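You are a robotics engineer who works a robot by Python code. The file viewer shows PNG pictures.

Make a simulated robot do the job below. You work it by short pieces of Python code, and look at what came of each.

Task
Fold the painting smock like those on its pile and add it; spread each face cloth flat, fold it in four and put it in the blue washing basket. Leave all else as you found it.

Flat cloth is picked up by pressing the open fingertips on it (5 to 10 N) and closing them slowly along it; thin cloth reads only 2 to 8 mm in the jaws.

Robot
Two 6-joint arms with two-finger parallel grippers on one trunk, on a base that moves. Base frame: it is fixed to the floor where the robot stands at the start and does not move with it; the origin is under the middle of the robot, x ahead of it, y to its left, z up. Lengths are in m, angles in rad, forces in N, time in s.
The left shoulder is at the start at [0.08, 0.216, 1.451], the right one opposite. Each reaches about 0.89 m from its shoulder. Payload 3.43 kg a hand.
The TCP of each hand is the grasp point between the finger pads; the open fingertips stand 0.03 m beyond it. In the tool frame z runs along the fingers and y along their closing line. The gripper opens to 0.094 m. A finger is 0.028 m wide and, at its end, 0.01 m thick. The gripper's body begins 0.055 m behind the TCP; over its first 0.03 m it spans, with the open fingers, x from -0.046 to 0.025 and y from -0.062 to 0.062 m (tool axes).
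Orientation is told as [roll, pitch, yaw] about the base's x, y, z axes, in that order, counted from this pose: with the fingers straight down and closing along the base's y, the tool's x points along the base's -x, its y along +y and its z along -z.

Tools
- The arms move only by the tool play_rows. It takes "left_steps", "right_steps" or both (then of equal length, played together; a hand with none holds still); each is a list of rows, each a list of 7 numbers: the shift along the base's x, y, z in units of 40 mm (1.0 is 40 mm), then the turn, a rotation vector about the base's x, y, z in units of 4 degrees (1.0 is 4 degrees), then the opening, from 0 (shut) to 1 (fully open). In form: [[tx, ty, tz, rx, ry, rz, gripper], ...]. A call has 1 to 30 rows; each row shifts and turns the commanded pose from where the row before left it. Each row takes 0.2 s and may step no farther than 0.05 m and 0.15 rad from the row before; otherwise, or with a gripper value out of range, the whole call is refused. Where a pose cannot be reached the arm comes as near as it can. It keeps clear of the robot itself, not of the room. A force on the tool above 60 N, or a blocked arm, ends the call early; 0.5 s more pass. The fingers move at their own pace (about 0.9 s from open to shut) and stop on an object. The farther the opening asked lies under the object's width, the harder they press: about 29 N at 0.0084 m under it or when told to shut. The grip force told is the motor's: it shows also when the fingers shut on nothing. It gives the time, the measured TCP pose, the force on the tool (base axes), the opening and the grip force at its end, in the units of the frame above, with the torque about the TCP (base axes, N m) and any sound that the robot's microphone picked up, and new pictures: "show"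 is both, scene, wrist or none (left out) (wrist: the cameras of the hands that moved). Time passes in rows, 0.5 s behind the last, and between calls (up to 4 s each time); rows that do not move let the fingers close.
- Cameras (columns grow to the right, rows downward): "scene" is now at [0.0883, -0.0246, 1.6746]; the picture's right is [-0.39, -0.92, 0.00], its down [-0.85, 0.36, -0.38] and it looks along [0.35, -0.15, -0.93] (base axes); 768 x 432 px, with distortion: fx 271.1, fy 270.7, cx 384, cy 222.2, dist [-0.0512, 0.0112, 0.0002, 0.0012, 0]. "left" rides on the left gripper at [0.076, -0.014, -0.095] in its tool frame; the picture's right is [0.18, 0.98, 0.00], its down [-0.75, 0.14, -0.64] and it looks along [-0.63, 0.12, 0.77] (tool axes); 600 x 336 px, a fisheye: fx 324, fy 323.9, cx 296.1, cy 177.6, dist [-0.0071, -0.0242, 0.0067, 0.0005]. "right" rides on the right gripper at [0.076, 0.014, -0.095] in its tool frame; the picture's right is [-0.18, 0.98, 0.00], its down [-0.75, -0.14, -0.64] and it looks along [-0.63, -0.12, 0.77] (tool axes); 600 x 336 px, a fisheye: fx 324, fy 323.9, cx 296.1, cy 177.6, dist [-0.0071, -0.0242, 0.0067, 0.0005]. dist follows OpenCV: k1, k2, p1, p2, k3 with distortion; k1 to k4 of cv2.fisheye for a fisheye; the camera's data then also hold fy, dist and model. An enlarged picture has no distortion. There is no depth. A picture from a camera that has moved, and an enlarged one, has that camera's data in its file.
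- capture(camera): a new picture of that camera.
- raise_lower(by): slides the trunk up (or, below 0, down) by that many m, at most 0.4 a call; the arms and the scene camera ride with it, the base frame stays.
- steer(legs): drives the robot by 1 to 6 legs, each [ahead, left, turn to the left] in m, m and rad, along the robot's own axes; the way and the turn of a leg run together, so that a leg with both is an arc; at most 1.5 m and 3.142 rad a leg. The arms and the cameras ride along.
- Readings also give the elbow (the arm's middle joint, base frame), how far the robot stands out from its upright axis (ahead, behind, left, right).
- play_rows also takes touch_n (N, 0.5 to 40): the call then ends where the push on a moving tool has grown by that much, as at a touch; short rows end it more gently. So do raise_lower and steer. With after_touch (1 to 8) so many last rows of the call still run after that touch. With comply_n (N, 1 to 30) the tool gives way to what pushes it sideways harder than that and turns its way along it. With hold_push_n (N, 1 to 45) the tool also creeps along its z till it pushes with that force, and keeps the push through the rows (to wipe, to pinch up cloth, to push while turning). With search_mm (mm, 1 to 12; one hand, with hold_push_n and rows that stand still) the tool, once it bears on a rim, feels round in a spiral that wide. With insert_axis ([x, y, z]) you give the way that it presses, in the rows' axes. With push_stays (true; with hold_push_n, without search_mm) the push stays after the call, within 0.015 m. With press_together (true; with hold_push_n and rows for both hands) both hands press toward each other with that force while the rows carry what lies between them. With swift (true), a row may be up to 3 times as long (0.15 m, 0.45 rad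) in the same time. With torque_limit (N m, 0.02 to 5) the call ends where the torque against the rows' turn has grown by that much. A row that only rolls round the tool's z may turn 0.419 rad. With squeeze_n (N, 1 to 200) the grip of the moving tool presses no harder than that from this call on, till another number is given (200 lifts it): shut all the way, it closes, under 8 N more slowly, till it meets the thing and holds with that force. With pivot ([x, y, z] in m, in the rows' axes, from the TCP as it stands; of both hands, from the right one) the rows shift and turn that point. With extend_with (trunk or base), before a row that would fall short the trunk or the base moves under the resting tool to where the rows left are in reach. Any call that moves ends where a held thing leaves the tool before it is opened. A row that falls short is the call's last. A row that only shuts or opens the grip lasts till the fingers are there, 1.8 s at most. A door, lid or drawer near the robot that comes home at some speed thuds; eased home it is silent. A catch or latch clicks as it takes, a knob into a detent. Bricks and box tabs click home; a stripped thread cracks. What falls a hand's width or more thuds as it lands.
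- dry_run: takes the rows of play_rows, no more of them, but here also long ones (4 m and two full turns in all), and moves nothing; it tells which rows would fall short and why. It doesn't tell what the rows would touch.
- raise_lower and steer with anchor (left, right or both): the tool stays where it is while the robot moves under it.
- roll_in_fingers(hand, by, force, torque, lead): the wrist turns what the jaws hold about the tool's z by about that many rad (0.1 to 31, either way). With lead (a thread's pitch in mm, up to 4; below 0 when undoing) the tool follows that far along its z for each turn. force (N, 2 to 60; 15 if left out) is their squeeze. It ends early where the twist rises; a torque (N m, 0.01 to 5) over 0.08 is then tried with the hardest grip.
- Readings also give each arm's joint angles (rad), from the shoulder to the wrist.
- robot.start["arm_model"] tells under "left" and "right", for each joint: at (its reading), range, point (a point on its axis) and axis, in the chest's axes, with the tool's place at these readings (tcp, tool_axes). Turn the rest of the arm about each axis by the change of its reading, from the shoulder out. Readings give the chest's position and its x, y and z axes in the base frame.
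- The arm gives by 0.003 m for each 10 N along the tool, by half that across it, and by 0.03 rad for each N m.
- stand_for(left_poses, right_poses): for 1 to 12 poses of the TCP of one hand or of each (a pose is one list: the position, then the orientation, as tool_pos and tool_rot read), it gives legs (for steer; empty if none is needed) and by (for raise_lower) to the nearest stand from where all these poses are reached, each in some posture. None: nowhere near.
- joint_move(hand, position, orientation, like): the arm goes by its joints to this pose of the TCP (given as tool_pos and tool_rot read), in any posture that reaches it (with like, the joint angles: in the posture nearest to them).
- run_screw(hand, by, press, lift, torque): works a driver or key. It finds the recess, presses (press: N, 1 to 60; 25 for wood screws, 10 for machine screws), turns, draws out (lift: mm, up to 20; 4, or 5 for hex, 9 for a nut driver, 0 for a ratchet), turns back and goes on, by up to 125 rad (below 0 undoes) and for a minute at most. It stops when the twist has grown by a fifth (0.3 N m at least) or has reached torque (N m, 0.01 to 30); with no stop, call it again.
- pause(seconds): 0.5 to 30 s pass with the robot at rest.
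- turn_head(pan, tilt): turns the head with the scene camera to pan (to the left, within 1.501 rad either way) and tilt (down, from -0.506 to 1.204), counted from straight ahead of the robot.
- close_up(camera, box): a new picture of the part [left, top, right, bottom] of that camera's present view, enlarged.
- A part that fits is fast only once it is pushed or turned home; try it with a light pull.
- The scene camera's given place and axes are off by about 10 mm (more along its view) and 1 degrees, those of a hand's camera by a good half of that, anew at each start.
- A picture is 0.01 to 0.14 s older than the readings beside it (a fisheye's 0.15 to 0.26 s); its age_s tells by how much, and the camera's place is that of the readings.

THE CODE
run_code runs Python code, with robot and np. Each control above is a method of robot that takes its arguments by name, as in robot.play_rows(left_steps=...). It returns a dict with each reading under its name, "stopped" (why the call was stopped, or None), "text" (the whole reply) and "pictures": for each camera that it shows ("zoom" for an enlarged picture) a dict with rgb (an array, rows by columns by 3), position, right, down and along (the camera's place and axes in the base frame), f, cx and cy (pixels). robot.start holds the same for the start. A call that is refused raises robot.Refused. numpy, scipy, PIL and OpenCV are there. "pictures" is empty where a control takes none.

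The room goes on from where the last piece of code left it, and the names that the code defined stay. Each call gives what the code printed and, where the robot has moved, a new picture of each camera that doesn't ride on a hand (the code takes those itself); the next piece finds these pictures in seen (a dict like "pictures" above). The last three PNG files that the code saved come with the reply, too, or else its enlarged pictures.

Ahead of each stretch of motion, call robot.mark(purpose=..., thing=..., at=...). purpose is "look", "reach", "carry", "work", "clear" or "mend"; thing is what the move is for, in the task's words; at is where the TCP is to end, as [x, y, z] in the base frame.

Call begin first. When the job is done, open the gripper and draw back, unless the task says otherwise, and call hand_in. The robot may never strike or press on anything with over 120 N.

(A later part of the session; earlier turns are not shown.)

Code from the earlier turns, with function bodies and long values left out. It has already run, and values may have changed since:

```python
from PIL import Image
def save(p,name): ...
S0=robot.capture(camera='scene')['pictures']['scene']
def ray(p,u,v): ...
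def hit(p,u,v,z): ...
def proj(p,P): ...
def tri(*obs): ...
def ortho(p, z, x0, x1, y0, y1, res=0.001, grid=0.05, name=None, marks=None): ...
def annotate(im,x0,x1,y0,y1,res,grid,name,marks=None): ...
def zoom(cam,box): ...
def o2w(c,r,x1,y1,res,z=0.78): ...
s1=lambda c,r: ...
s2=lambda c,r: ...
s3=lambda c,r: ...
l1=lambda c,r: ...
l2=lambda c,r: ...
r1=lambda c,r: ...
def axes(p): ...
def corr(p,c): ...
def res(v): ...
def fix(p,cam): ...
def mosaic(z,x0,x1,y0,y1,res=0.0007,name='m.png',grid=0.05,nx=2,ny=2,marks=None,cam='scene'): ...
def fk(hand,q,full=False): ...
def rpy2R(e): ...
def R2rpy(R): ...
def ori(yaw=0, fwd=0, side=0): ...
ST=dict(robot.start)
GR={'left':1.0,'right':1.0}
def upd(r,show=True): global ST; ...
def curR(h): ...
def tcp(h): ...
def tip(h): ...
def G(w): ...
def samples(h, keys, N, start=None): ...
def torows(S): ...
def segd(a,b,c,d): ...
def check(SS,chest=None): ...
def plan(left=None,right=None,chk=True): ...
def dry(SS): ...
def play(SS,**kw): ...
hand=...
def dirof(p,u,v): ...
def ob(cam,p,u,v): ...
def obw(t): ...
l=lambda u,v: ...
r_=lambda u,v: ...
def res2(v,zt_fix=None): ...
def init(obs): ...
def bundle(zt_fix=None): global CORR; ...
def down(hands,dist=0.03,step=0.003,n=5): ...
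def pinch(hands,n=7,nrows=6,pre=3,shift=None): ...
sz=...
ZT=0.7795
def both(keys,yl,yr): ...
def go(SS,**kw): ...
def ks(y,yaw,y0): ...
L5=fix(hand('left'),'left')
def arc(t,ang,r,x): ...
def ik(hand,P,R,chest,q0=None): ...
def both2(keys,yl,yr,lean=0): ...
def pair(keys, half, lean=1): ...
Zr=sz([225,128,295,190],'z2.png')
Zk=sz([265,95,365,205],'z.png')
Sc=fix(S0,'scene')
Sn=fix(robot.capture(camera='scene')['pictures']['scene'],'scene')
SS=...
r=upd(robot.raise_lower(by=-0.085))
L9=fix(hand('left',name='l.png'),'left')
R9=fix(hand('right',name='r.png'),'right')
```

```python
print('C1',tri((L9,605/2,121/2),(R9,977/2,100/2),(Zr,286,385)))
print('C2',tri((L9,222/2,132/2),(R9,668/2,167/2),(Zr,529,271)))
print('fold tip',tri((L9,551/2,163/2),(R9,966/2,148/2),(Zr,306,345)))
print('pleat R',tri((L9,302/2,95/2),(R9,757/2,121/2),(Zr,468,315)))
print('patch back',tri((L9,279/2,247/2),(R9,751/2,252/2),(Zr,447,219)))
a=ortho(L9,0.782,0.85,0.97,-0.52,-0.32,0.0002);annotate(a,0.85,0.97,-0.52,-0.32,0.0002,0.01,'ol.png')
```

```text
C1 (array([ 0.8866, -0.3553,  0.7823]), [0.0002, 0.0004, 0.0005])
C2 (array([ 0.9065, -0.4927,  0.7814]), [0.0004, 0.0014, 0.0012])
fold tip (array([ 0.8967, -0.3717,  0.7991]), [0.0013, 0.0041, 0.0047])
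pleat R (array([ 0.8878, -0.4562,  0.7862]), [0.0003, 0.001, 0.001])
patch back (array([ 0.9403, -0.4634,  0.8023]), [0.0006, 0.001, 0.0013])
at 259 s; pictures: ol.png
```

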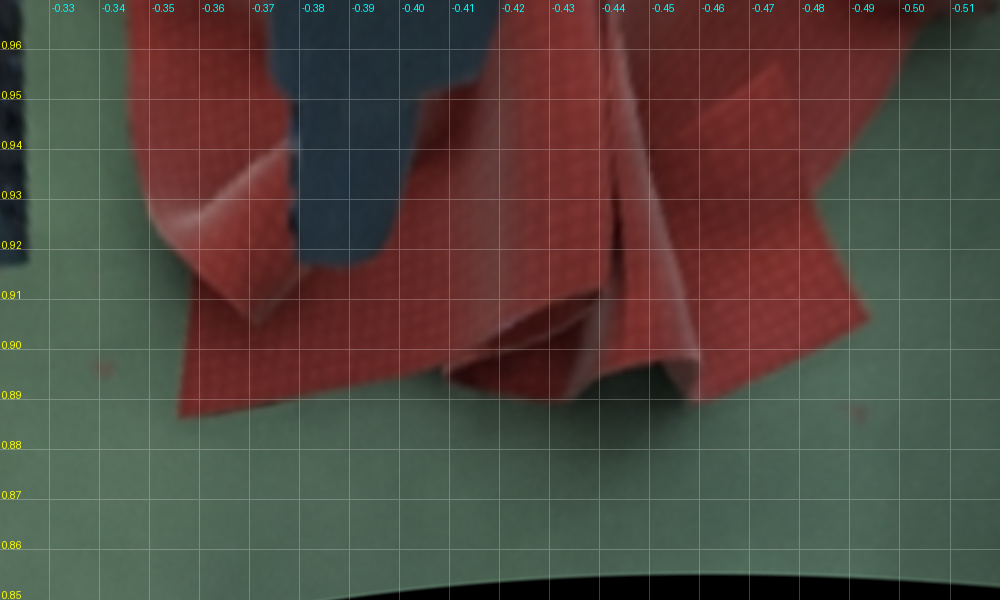

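```python
robot.mark(purpose='reach',thing='red face cloth',at=[0.905,-0.366,0.812])
SS=plan(left=[(13,[0.856,-0.366,0.805],ori(-80,2,-3),G(0.026)),(16,[0.866,-0.367,0.786],ori(-85,0,-3),None),(21,[0.905,-0.367,0.7845],None,None)],
        right=[(21,[0.885,-0.505,0.865],ori(112,3,0),G(0.026))]);go(SS)
L9=fix(hand('left',name='l.png'),'left');R9=fix(hand('right',name='r.png'),'right')
```

```text
left max step 0.010 m 0.151 rad unreached [] camlow 0.880 q [-0.29  0.93  0.    0.46  0.05 -1.37 -1.21]
right max step 0.003 m 0.140 rad unreached [] camlow 0.966 q [-0.19  0.67  0.    1.19 -0.01 -1.82 -1.77]
arm axes gap min 0.148 at 19
every row is in reach
t 263.3 stopped: None
  left tip [ 0.9047 -0.3666  0.7843] rpy [ -0.2  -3.  -85. ] F [-1.1, 0.9, 1.5] w 0.0278 gf 0.1
  right tip [ 0.8854 -0.5057  0.8646] rpy [ -2.6   1.  112.1] F [1.6, 3.0, 1.0] w 0.0283 gf 0.1
at 263 s; pictures: scene, l.png, r.png
```

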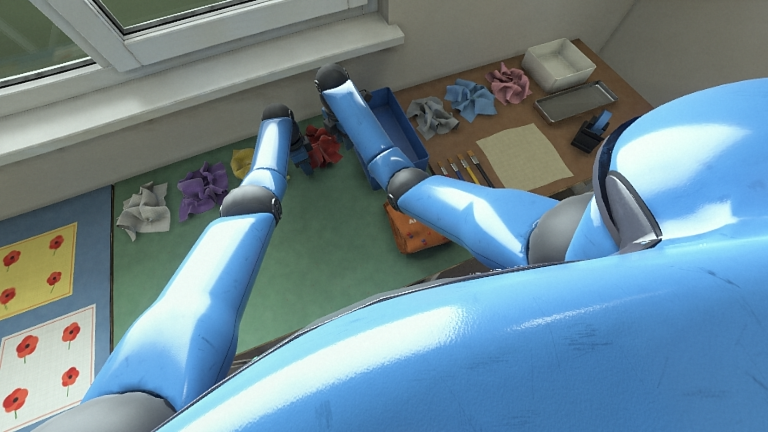

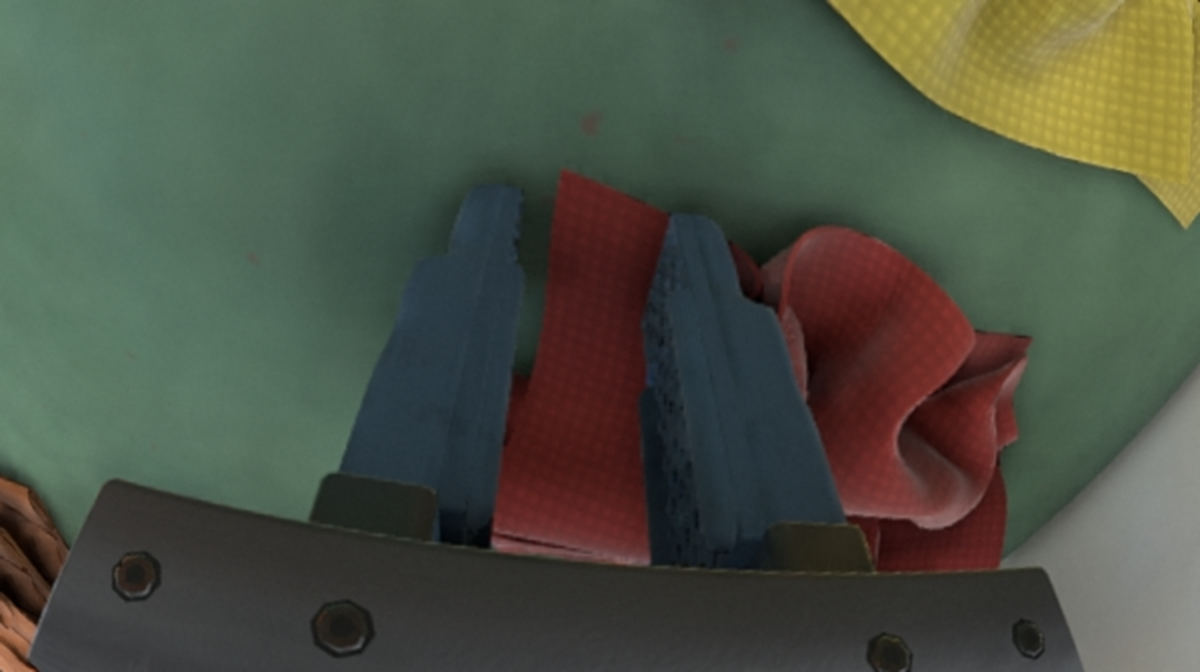

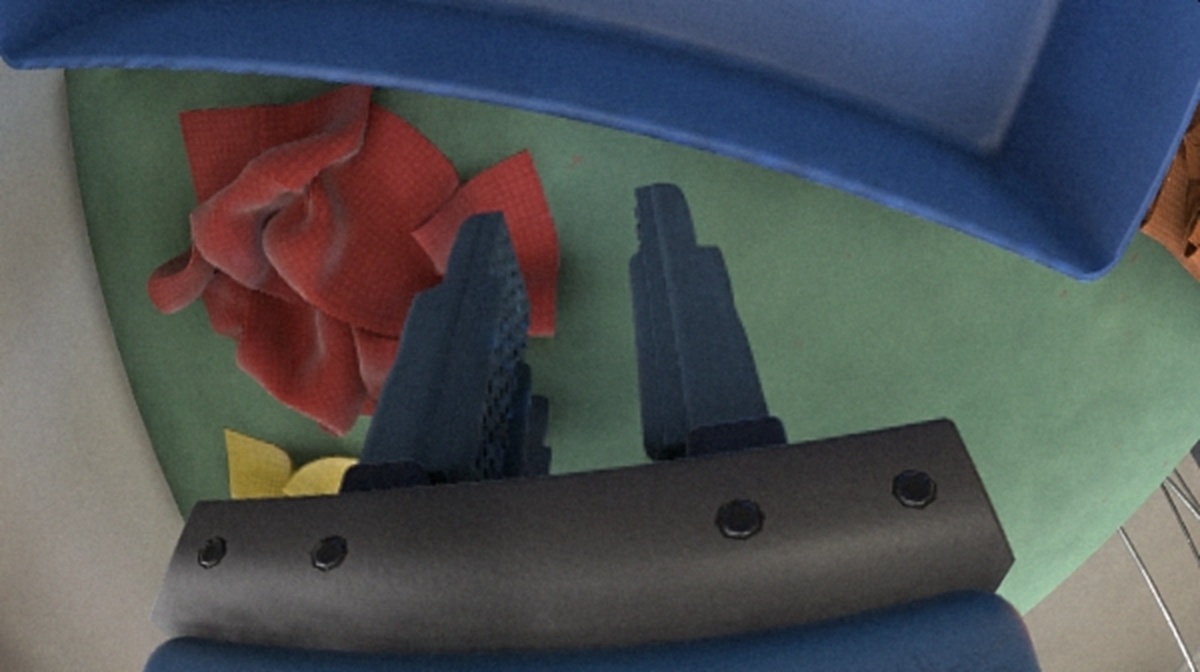

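```python
SS=plan(left=[(3,[0.910,-0.366,0.7835],ori(-85,2.5,-2),None)],chk=False);play(SS)
r=pinch(['left'],n=7,nrows=5,pre=2)
L9=fix(hand('left',name='l.png'),'left')
```

```text
t 264.5 stopped: None
  left tip [ 0.9098 -0.3663  0.7831] rpy [  2.1  -2.3 -85.1] F [0.5, -0.6, 0.2] w 0.0278 gf 0.0
  right tip [ 0.8853 -0.5057  0.8646] rpy [ -2.6   1.  112.1] F [1.5, 3.0, 1.0] w 0.0283 gf 0.1
t 269.9 stopped: None
  left tip [ 0.9111 -0.367   0.7813] rpy [  2.4  -2.2 -85.1] F [-0.9, 0.7, 7.3] w 0.0021 gf 28.2
  right tip [ 0.8847 -0.5057  0.8652] rpy [ -2.7   1.  112.1] F [0.7, 1.3, 2.1] w 0.0283 gf 0.2
at 270 s; pictures: scene, l.png
```

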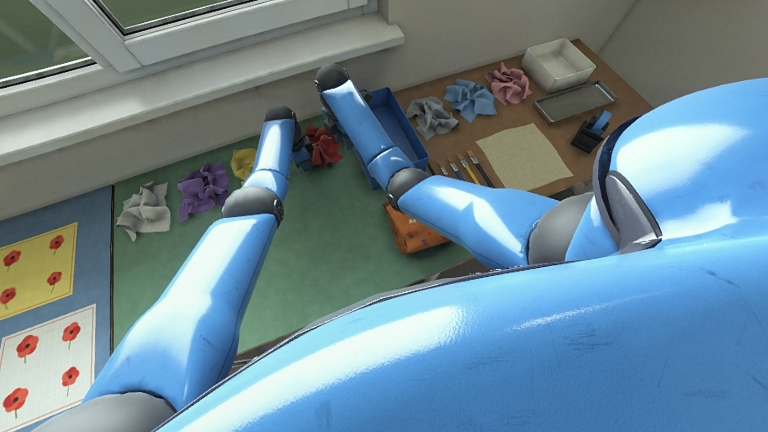

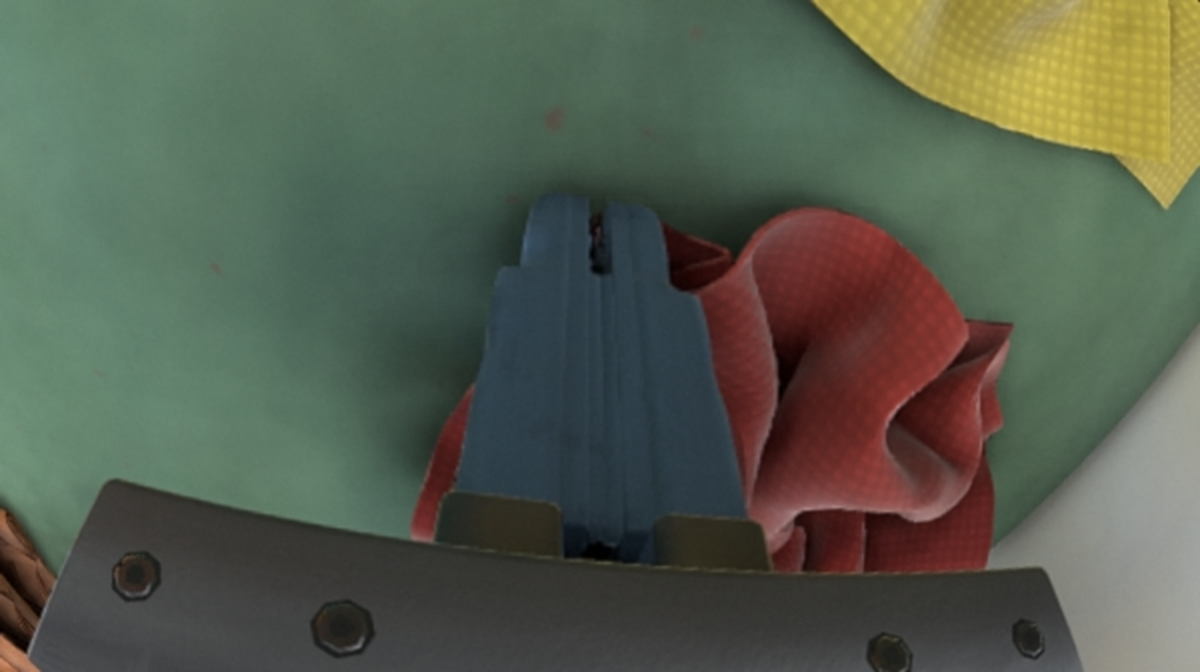

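```python
SS=plan(left=[(2,[0.908,-0.364,0.79],None,None),(7,[0.885,-0.33,0.805],ori(-88,8,-3),None)],
        right=[(5,[0.908,-0.48,0.83],ori(116,1,0),None),(10,[0.913,-0.475,0.797],ori(116,1.5,0),None)]);go(SS)
R9=fix(hand('right',name='r.png'),'right')
def fingers(h):
    R=curR(h);w=ST[h+'_gripper_width']/2
    return [tip(h)+sx*0.0135*R[:,0]+sy*w*R[:,1] for sx in(-1,1) for sy in(-1,1)]
def look(h,z=0.782,half=0.07,name=None):
    p=fix(hand(h),h);t=tip(h)
    ortho(p,z,t[0]-half,t[0]+half,t[1]-half,t[1]+half,0.0002,0.01,name or 'o%s.png'%h[0],marks=fingers(h));return p
look('right');
```

```text
left max step 0.013 m 0.033 rad unreached [] camlow 0.878 q [-0.25  0.61  0.    1.11  0.02 -1.58 -1.28]
right max step 0.013 m 0.022 rad unreached [] camlow 0.898 q [-0.22  0.84  0.    0.67 -0.01 -1.49 -1.8 ]
arm axes gap min 0.136 at 3
every row is in reach
t 272.3 stopped: None
  left tip [ 0.8839 -0.3291  0.8027] rpy [  7.7  -3.5 -88.1] F [1.3, -0.7, 1.6] w 0.0021 gf 28.4
  right tip [ 0.9135 -0.4746  0.7963] rpy [ -1.3   0.8 115.8] F [0.9, 0.3, 1.8] w 0.0283 gf 0.2
at 272 s; pictures: scene, r.png, or.png
```

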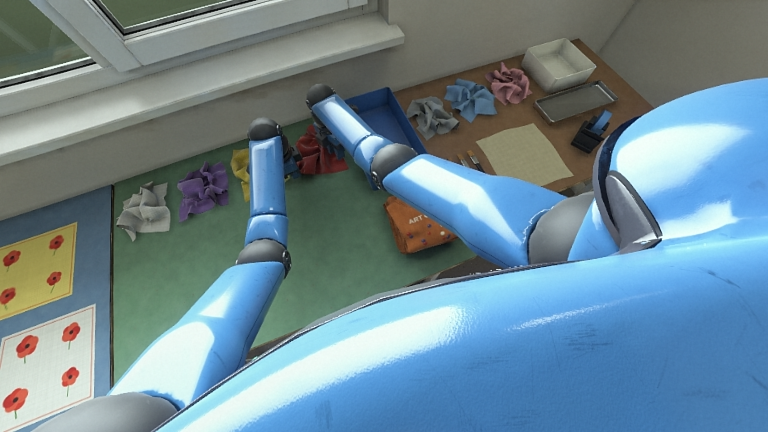

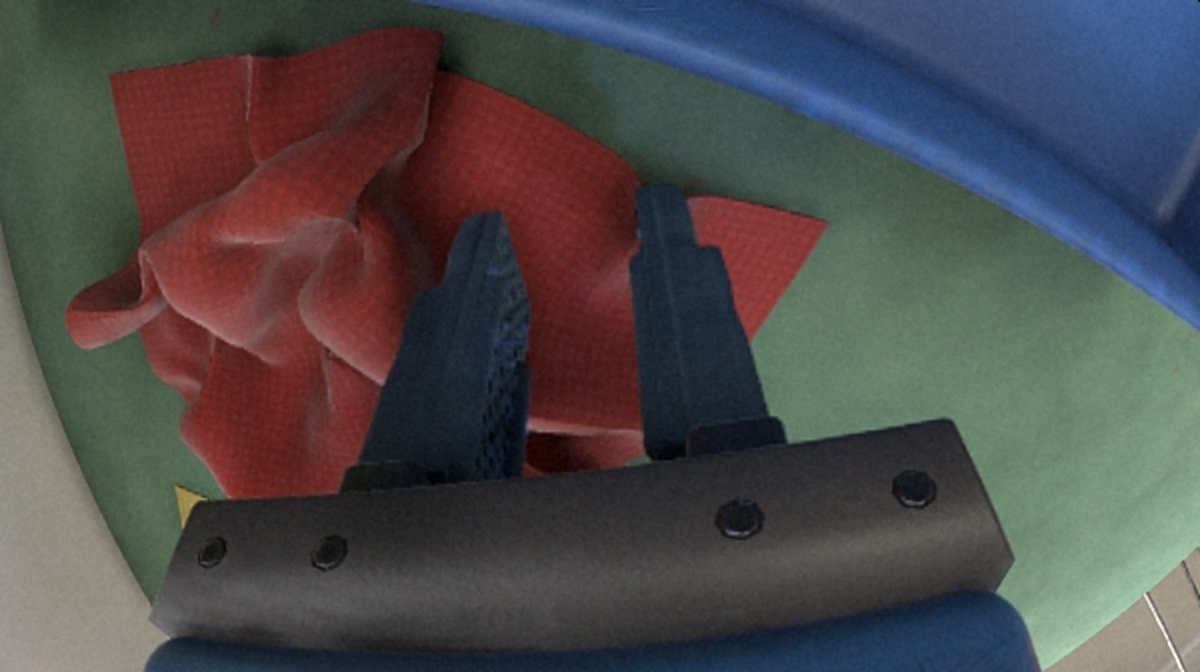

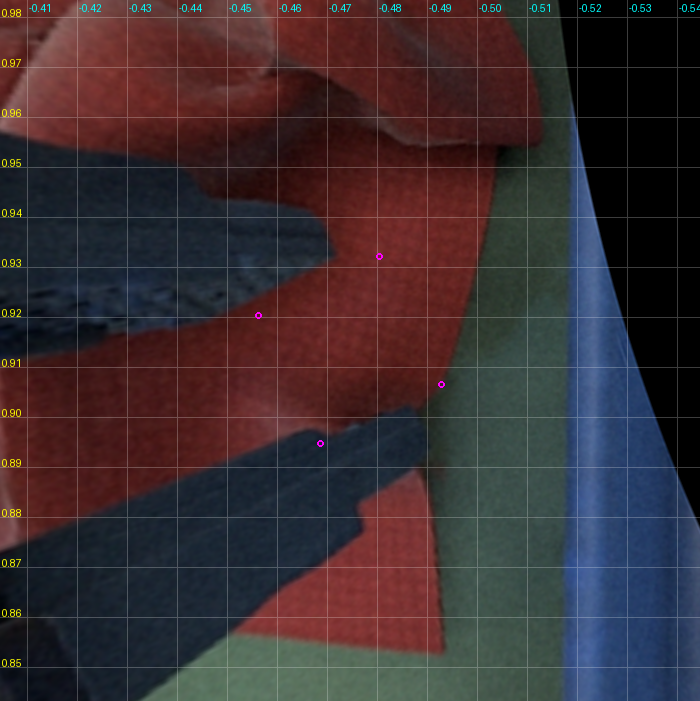

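```python
SS=plan(right=[(3,[0.893,-0.478,0.806],ori(102,1),None),(7,[0.871,-0.48,0.792],ori(90,1),None)]);go(SS)
look('right');
```

```text
left max step 0.000 m 0.000 rad unreached [] camlow 0.897 q [-0.25  0.6   0.    1.12  0.02 -1.58 -1.28]
right max step 0.010 m 0.102 rad unreached [] camlow 0.892 q [-0.23  0.65  0.    1.01 -0.   -1.64 -1.34]
arm axes gap min 0.155 at 2
every row is in reach
t 274.4 stopped: None
  left tip [ 0.8839 -0.3293  0.8025] rpy [  7.7  -3.5 -88.1] F [1.2, -0.8, 0.9] w 0.0021 gf 29.3
  right tip [ 0.8713 -0.4797  0.792 ] rpy [-1.4  0.1 90.3] F [3.6, -0.7, 2.3] w 0.0283 gf 0.1
at 274 s; pictures: scene, or.png
```

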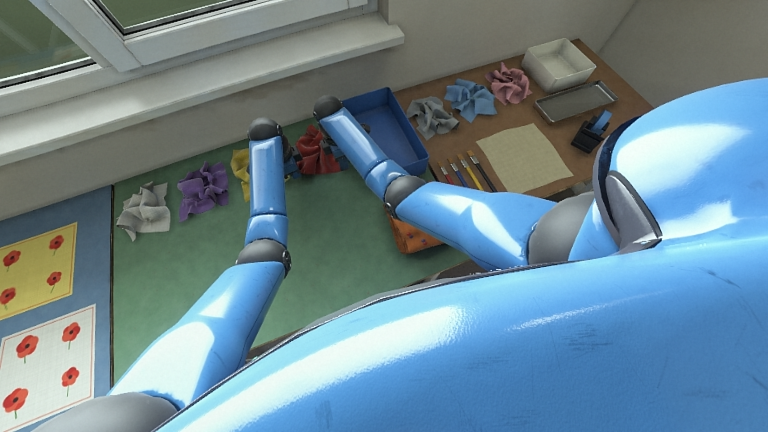

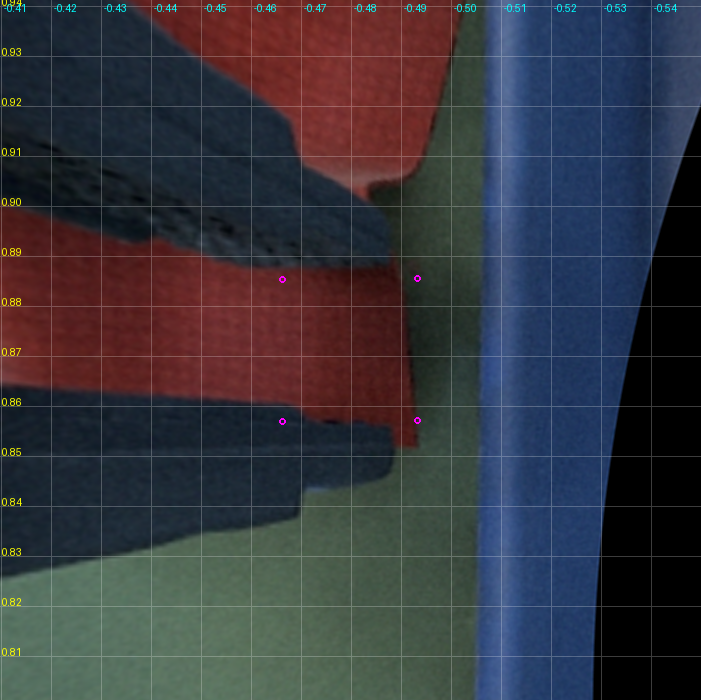

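```python
SS=plan(right=[(3,[0.870,-0.48,0.7835],None,None)],chk=False);play(SS)
r=pinch(['right'],n=7,nrows=5,pre=2)
robot.mark(purpose='work',thing='red face cloth',at=[0.81,-0.23,1.09])
SS=plan(left=[(1,None,None,None),(8,[0.875,-0.30,0.91],ori(-90,22),None),(18,[0.835,-0.235,1.07],ori(-90,45),None)],
        right=[(1,tip('right')+[0,0,0.004],None,None),(8,[0.87,-0.47,0.91],ori(90,22),None),(18,[0.835,-0.43,1.07],ori(90,45),None)]);go(SS)
Z=sz([200,30,420,230],'z.png');L9=fix(hand('left',name='l.png'),'left');R9=fix(hand('right',name='r.png'),'right')
```

```text
t 275.3 stopped: None
  left tip [ 0.8839 -0.3293  0.8025] rpy [  7.7  -3.5 -88.1] F [1.2, -0.8, 0.8] w 0.0021 gf 29.8
  right tip [ 0.8707 -0.4802  0.7836] rpy [-1.4  0.1 90.3] F [1.4, 1.4, 2.9] w 0.0281 gf 0.1
t 278.5 stopped: None
  left tip [ 0.8836 -0.3293  0.8027] rpy [  7.7  -3.5 -88.1] F [1.4, -1.1, 1.3] w 0.0021 gf 28.6
  right tip [ 0.8708 -0.4796  0.782 ] rpy [-1.3 -0.1 90. ] F [1.0, -0.4, 5.9] w 0.0 gf 22.3
left max step 0.023 m 0.053 rad unreached [] camlow 0.897 q [-0.15  0.38  0.    2.24 -0.11 -1.84 -1.49]
right max step 0.022 m 0.069 rad unreached [] camlow 0.882 q [-0.47  0.46  0.    2.1  -0.34 -1.81 -1.31]
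arm axes gap min 0.155 at 1
every row is in reach
t 282.5 stopped: None
  left tip [ 0.8356 -0.2351  1.0699] rpy [ 44.9   0.1 -90.1] F [-1.2, 0.0, -0.2] w 0.0021 gf 29.4
  right tip [ 0.835  -0.4304  1.0671] rpy [-44.9   0.2  89.9] F [2.7, 1.6, 1.0] w 0.0 gf 22.9
at 285 s; pictures: scene, z.png, l.png, r.png
```

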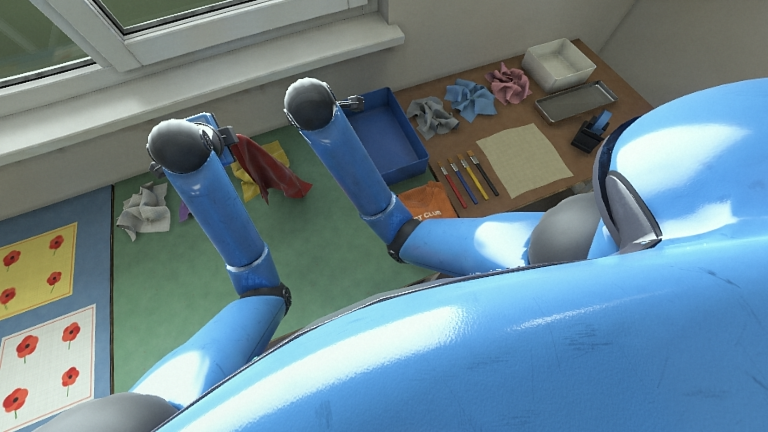

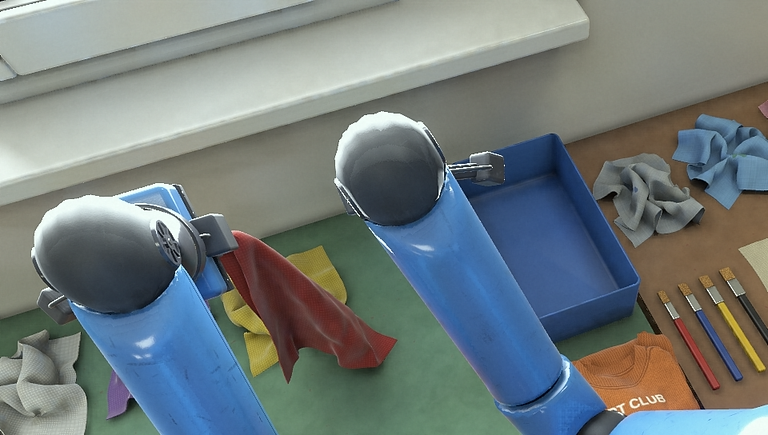

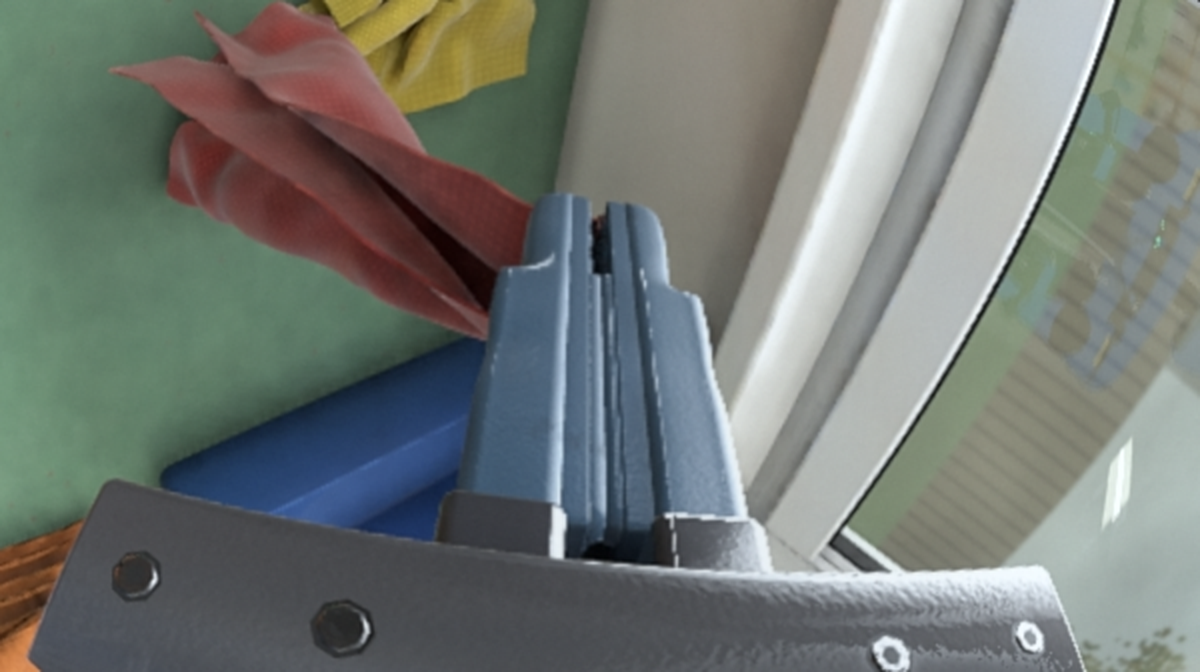

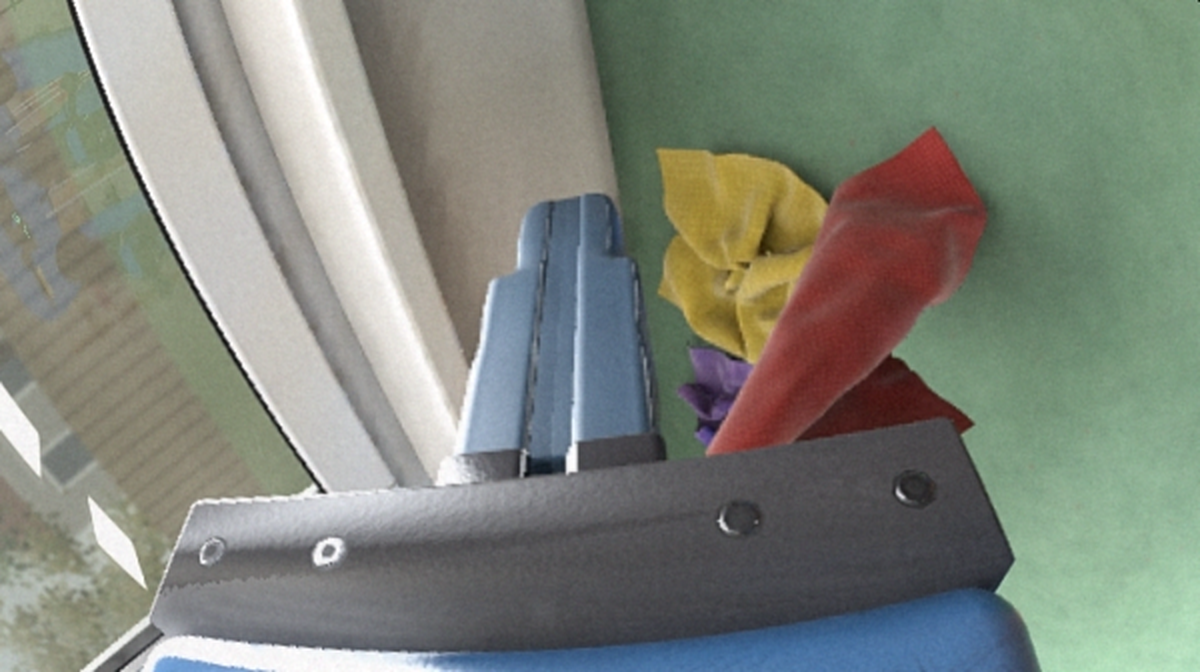

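```python
print('C2',tri((Z,288,381),(L9,108/2,70/2),(R9,974/2,426/2)))
print('opp',tri((Z,397,340),(R9,934/2,126/2)),hit(Z,397,340,0.782))
Z=sz([222,125,322,215],'z.png');Zl=sz([40,0,260,180],'z2.png','left');Zr_=sz([340,50,510,240],'z3.png','right')
```

```text
C2 (array([ 0.7685, -0.2273,  0.8721]), [0.0072, 0.0014, 0.0066])
opp (array([ 0.841 , -0.3646,  0.7805]), [0.0012, 0.0012]) [ 0.83887753 -0.36564441  0.782     ]
at 285 s; pictures: z.png, z2.png, z3.png
```

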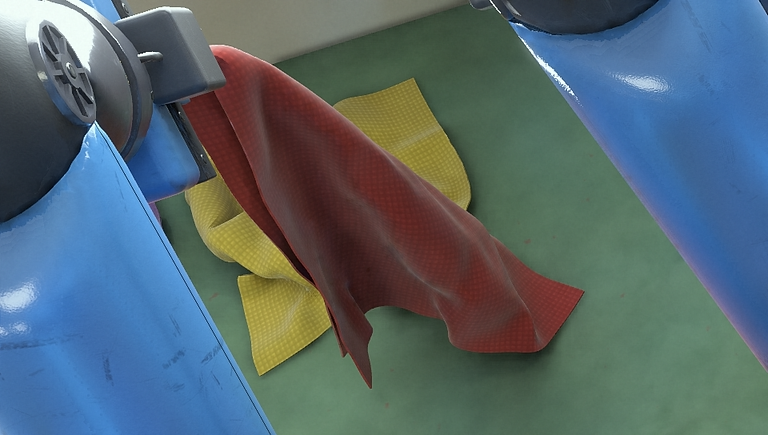

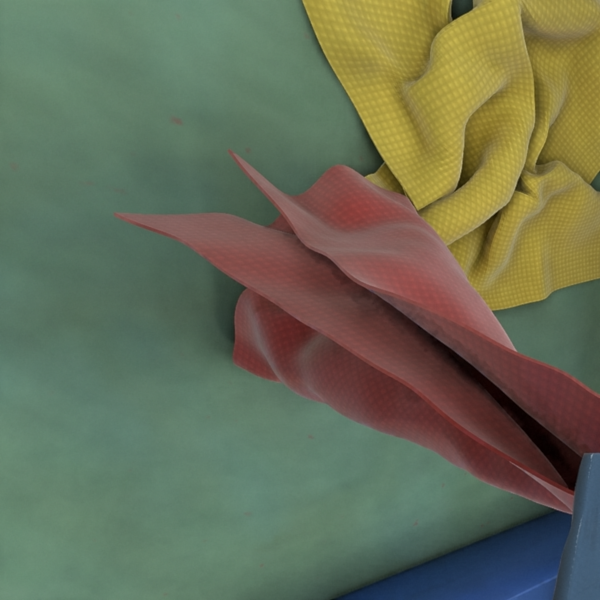

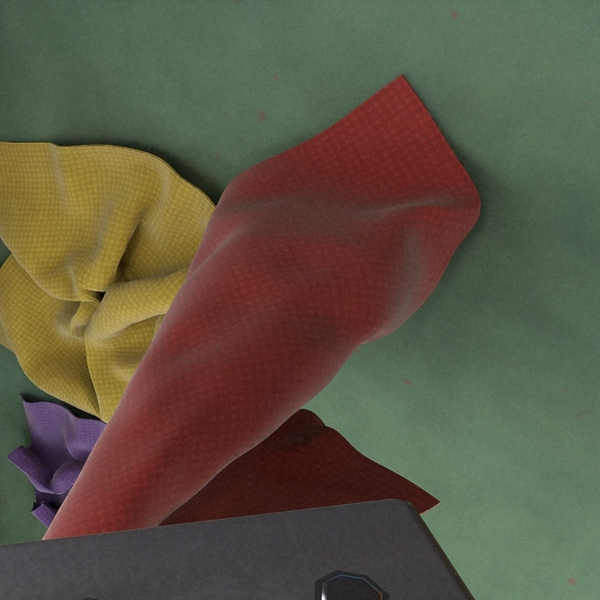

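```python
A,e=tri((Z,371,388),(Zl,115,213),(Zr_,440,503));print('A',A,e)
print('B',tri((Z,344,357),(Zl,230,150)))
print('A lower edge pt',tri((Z,372,308),(Zr_,308,410)),tri((Zl,225,212),(Zr_,308,410)))
def edge3d(p1,pts1,p2,poly2):
    poly=np.concatenate([np.linspace(a,b,30) for a,b in zip(poly2[:-1],poly2[1:])])
    for u in pts1:
        best=min((tri((p1,*u),(p2,*w)) for w in poly),key=lambda r:r[1][0]);print(u,best)
edge3d(Zl,[(175,238),(240,285),(330,340)],Z,np.array([(371,388),(350,355),(325,300),(300,255),(265,195),(215,90)],float))
edge3d(Zr_,[(400,475),(360,440),(325,422)],Z,np.array([(371,388),(368,355),(373,325),(365,310),(385,305),(440,315)],float))
print(ST['left_elbow'])
```

```text
A [ 0.7696 -0.2351  0.8667] [0.0023, 0.0012, 0.0017]
B (array([ 0.8158, -0.2187,  0.8379]), [0.0004, 0.0004])
A lower edge pt (array([ 0.8279, -0.2478,  0.8579]), [0.0001, 0.0001]) (array([ 0.8183, -0.2406,  0.8485]), [0.0121, 0.0121])
(175, 238) (array([ 0.7815, -0.2366,  0.8892]), [0.0001, 0.0001])
(240, 285) (array([ 0.7895, -0.2419,  0.9222]), [0.0, 0.0])
(330, 340) (array([ 0.8005, -0.2459,  0.963 ]), [0.0002, 0.0002])
(400, 475) (array([ 0.7856, -0.2398,  0.867 ]), [0.0001, 0.0001])
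(360, 440) (array([ 0.8054, -0.2408,  0.8568]), [0.0, 0.0])
(325, 422) (array([ 0.82  , -0.2449,  0.8581]), [0.0, 0.0])
[0.482, -0.206, 0.979]
at 285 s; pictures: none, as the robot has not moved
```

```python
robot.mark(purpose='mend',thing='red face cloth',at=[0.772,-0.248,0.89])
Rg=ori(-3,32,17)
SS=plan(right=[(8,[0.755,-0.37,0.95],ori(42,38,10),G(0.03)),(16,[0.735,-0.25,0.885],Rg,G(0.036)),(18,[0.745,-0.236,0.875],None,None),(23,[0.787,-0.239,0.865],None,None)]);go(SS)
hand('right',name='r.png');Zl=sz([40,0,260,180],'z2.png','left')
```

```text
left max step 0.000 m 0.000 rad unreached [] camlow 1.134 q [-0.15  0.38  0.    2.24 -0.11 -1.84 -1.49]
right max step 0.025 m 0.153 rad unreached [] camlow 0.902 q [-0.72  0.34  0.    1.6  -0.14 -1.33  0.76]
arm axes gap min 0.103 at 17
every row is in reach
Traceback (most recent call last):
  File "code86", line 4, in <module>
    SS=plan(right=[(8,[0.755,-0.37,0.95],ori(42,38,10),G(0.03)),(16,[0.735,-0.25,0.885],Rg,G(0.036)),(18,[0.745,-0.236,0.875],None,None),(23,[0.787,-0.239,0.865],None,None)]);go(SS)
                                                                                                                                                                               ~~^^^^
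  File "code20", line 5, in go
    if 'every row' in r['text']: return play(SS,**kw)
                                        ~~~~^^^^^^^^^
  File "code11", line 66, in play
    r=robot.play_rows(**{h+'_steps':v[i:i+30] for h,v in rows.items()},**kw);upd(r)
Refused: row 5 steps farther than a row can; nothing moved
at 285 s; pictures: scene
```

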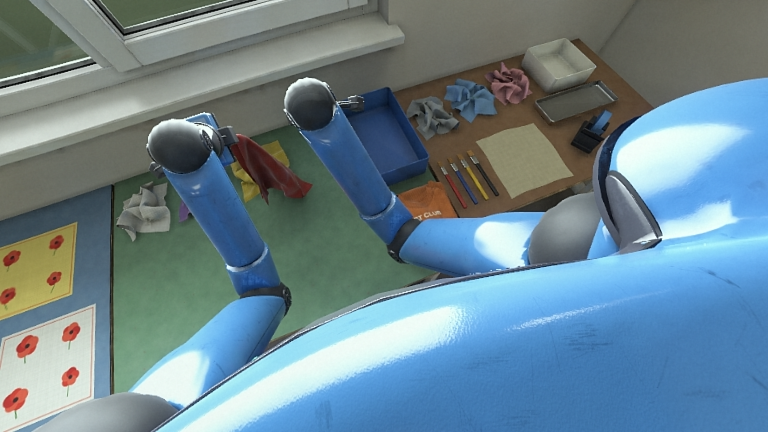

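```python
_plan=plan
def plan(left=None,right=None,chk=True):
    k=1.0
    while True:
        sc=lambda ks:ks and [(int(round(t*k)),*r) for t,*r in ks]
        SS=_plan(sc(left),sc(right),False);ok=True
        for S in SS.values():
            rw=np.array(torows(S))
            if np.linalg.norm(rw[:,:3],axis=1).max()*.04>0.048 or np.radians(np.linalg.norm(rw[:,3:6],axis=1).max()*4)>0.147: ok=False
        if ok: return _plan(sc(left),sc(right),chk)
        k*=1.06
Rg=ori(-3,28,24)
SS=plan(right=[(9,[0.755,-0.37,0.95],ori(42,36,14),G(0.03)),(17,[0.745,-0.255,0.885],Rg,G(0.038)),(19,[0.755,-0.238,0.874],None,None),(23,[0.787,-0.238,0.864],None,None)]);go(SS)
hand('right',name='r.png');Zl=sz([40,0,260,180],'z2.png','left')
```

```text
left max step 0.000 m 0.000 rad unreached [] camlow 1.134 q [-0.15  0.38  0.    2.24 -0.11 -1.84 -1.49]
right max step 0.022 m 0.146 rad unreached [] camlow 0.906 q [-0.65  0.33  0.    1.61  0.03 -1.3   0.71]
arm axes gap min 0.138 at 19
every row is in reach
t 289.8 stopped: None
  left tip [ 0.8355 -0.2352  1.0696] rpy [ 44.8   0.1 -90.1] F [-1.0, -0.1, -0.3] w 0.0021 gf 28.9
  right tip [ 0.7874 -0.2378  0.864 ] rpy [ 27.4 -25.9  -9.5] F [1.9, 1.3, 0.6] w 0.0369 gf 0.1
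at 290 s; pictures: scene, r.png, z2.png
```

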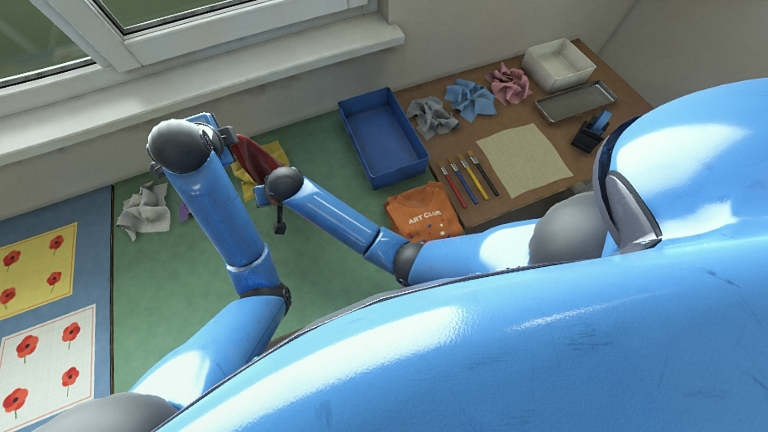

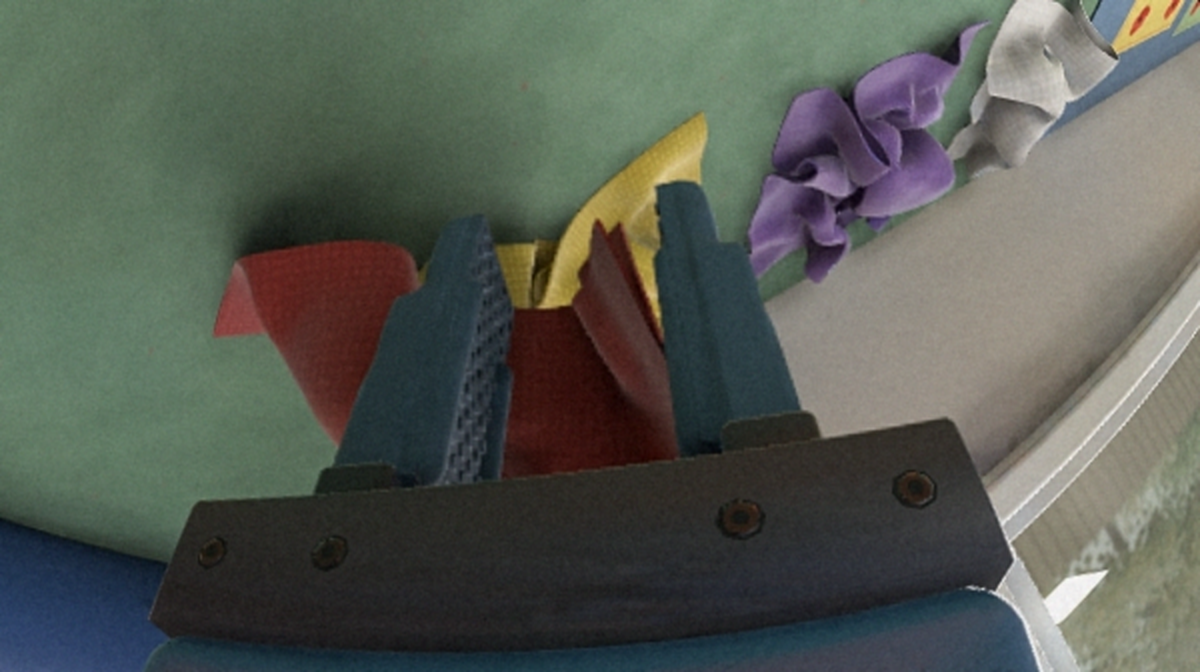

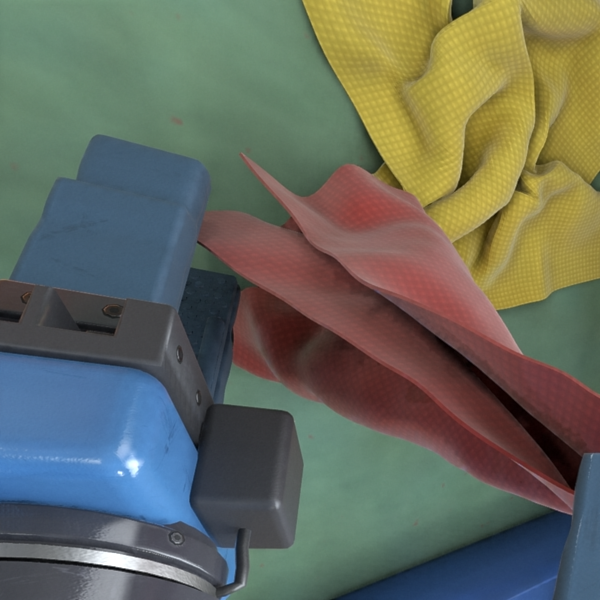

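```python
print(tip('left'),tip('right'),GR)
```

```text
[ 0.83554104 -0.23520402  1.06961488] [ 0.78735473 -0.23781202  0.86403756] {'left': 0.0, 'right': 0.40425531914893614}
at 290 s; pictures: none, as the robot has not moved
```

```python
pr=hand('right',name='r.png'); ps=robot.capture(camera='scene')['pictures']['scene']
Image.fromarray(ps['rgb']).resize((1536,864),Image.LANCZOS).save('s.png')
pl=hand('left',name='l.png')
```

```text
at 290 s; pictures: r.png, s.png, l.png
```

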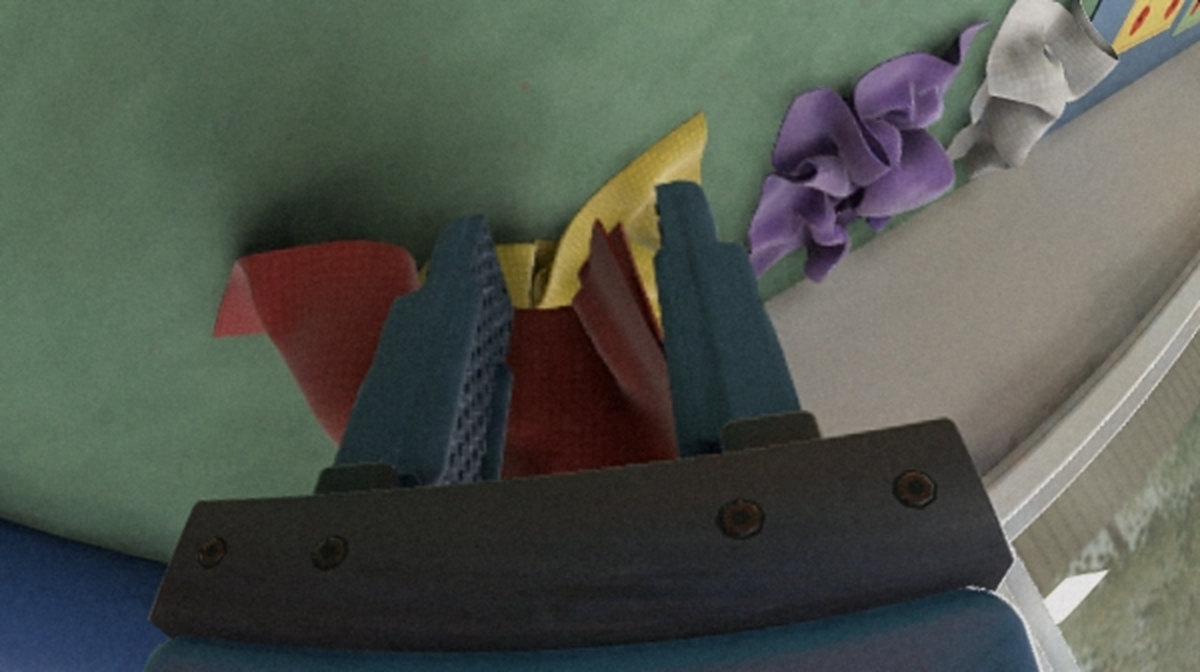

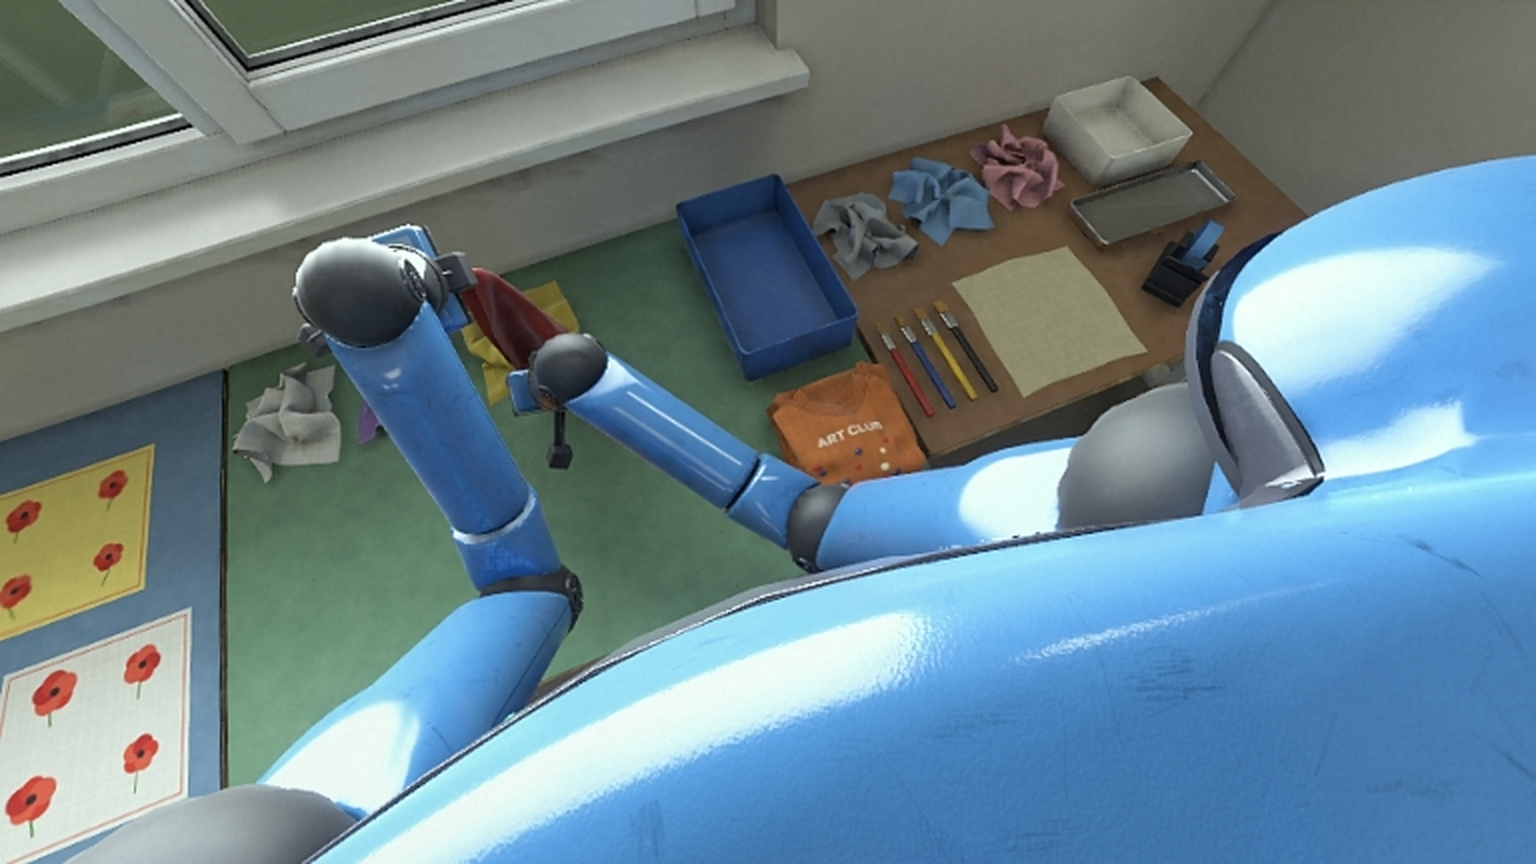

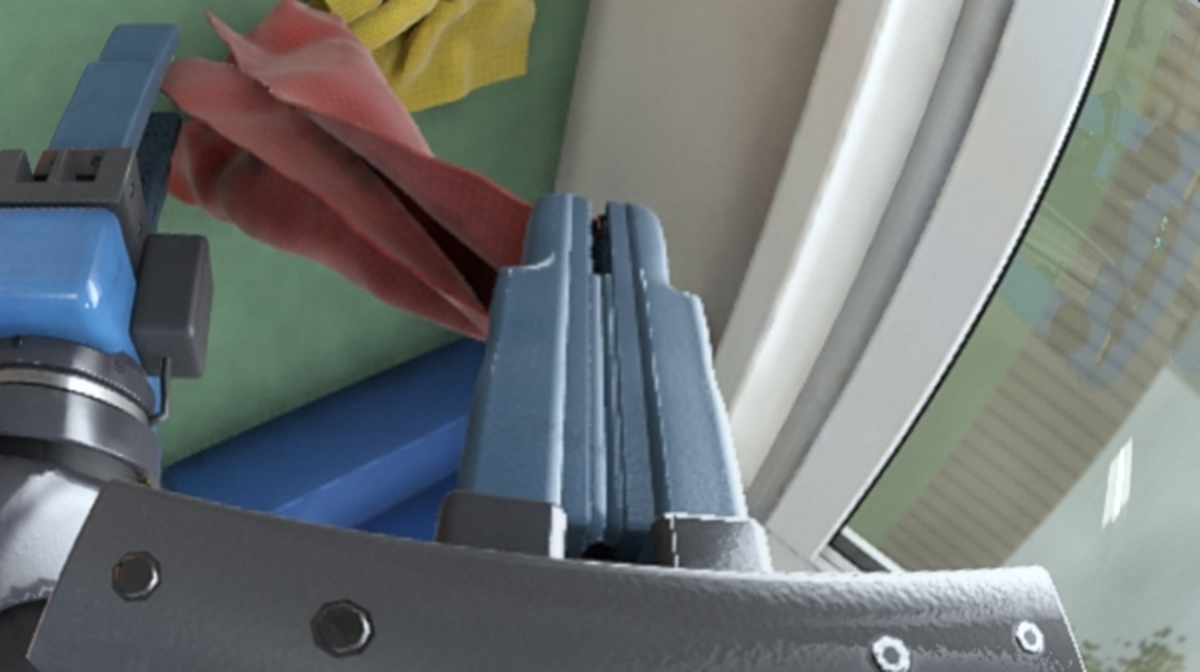

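```python
robot.mark(purpose='reach',thing='red face cloth',at=tcp('right').round(3).tolist())
g0=GR['right']
r=upd(robot.play_rows(right_steps=[[0,0,0,0,0,0,g0*0.5],[0,0,0,0,0,0,0]]));GR['right']=0.0
pr=hand('right',name='r.png');pl=hand('left',name='l.png')
```

```text
t 291.2 stopped: None
  left tip [ 0.8355 -0.2351  1.0696] rpy [ 44.8   0.1 -90.1] F [-1.1, -0.1, -0.5] w 0.0021 gf 29.1
  right tip [ 0.7876 -0.2376  0.8643] rpy [ 27.4 -25.8  -9.5] F [2.2, 1.3, 0.6] w 0.0047 gf 28.7
at 291 s; pictures: scene, r.png, l.png
```

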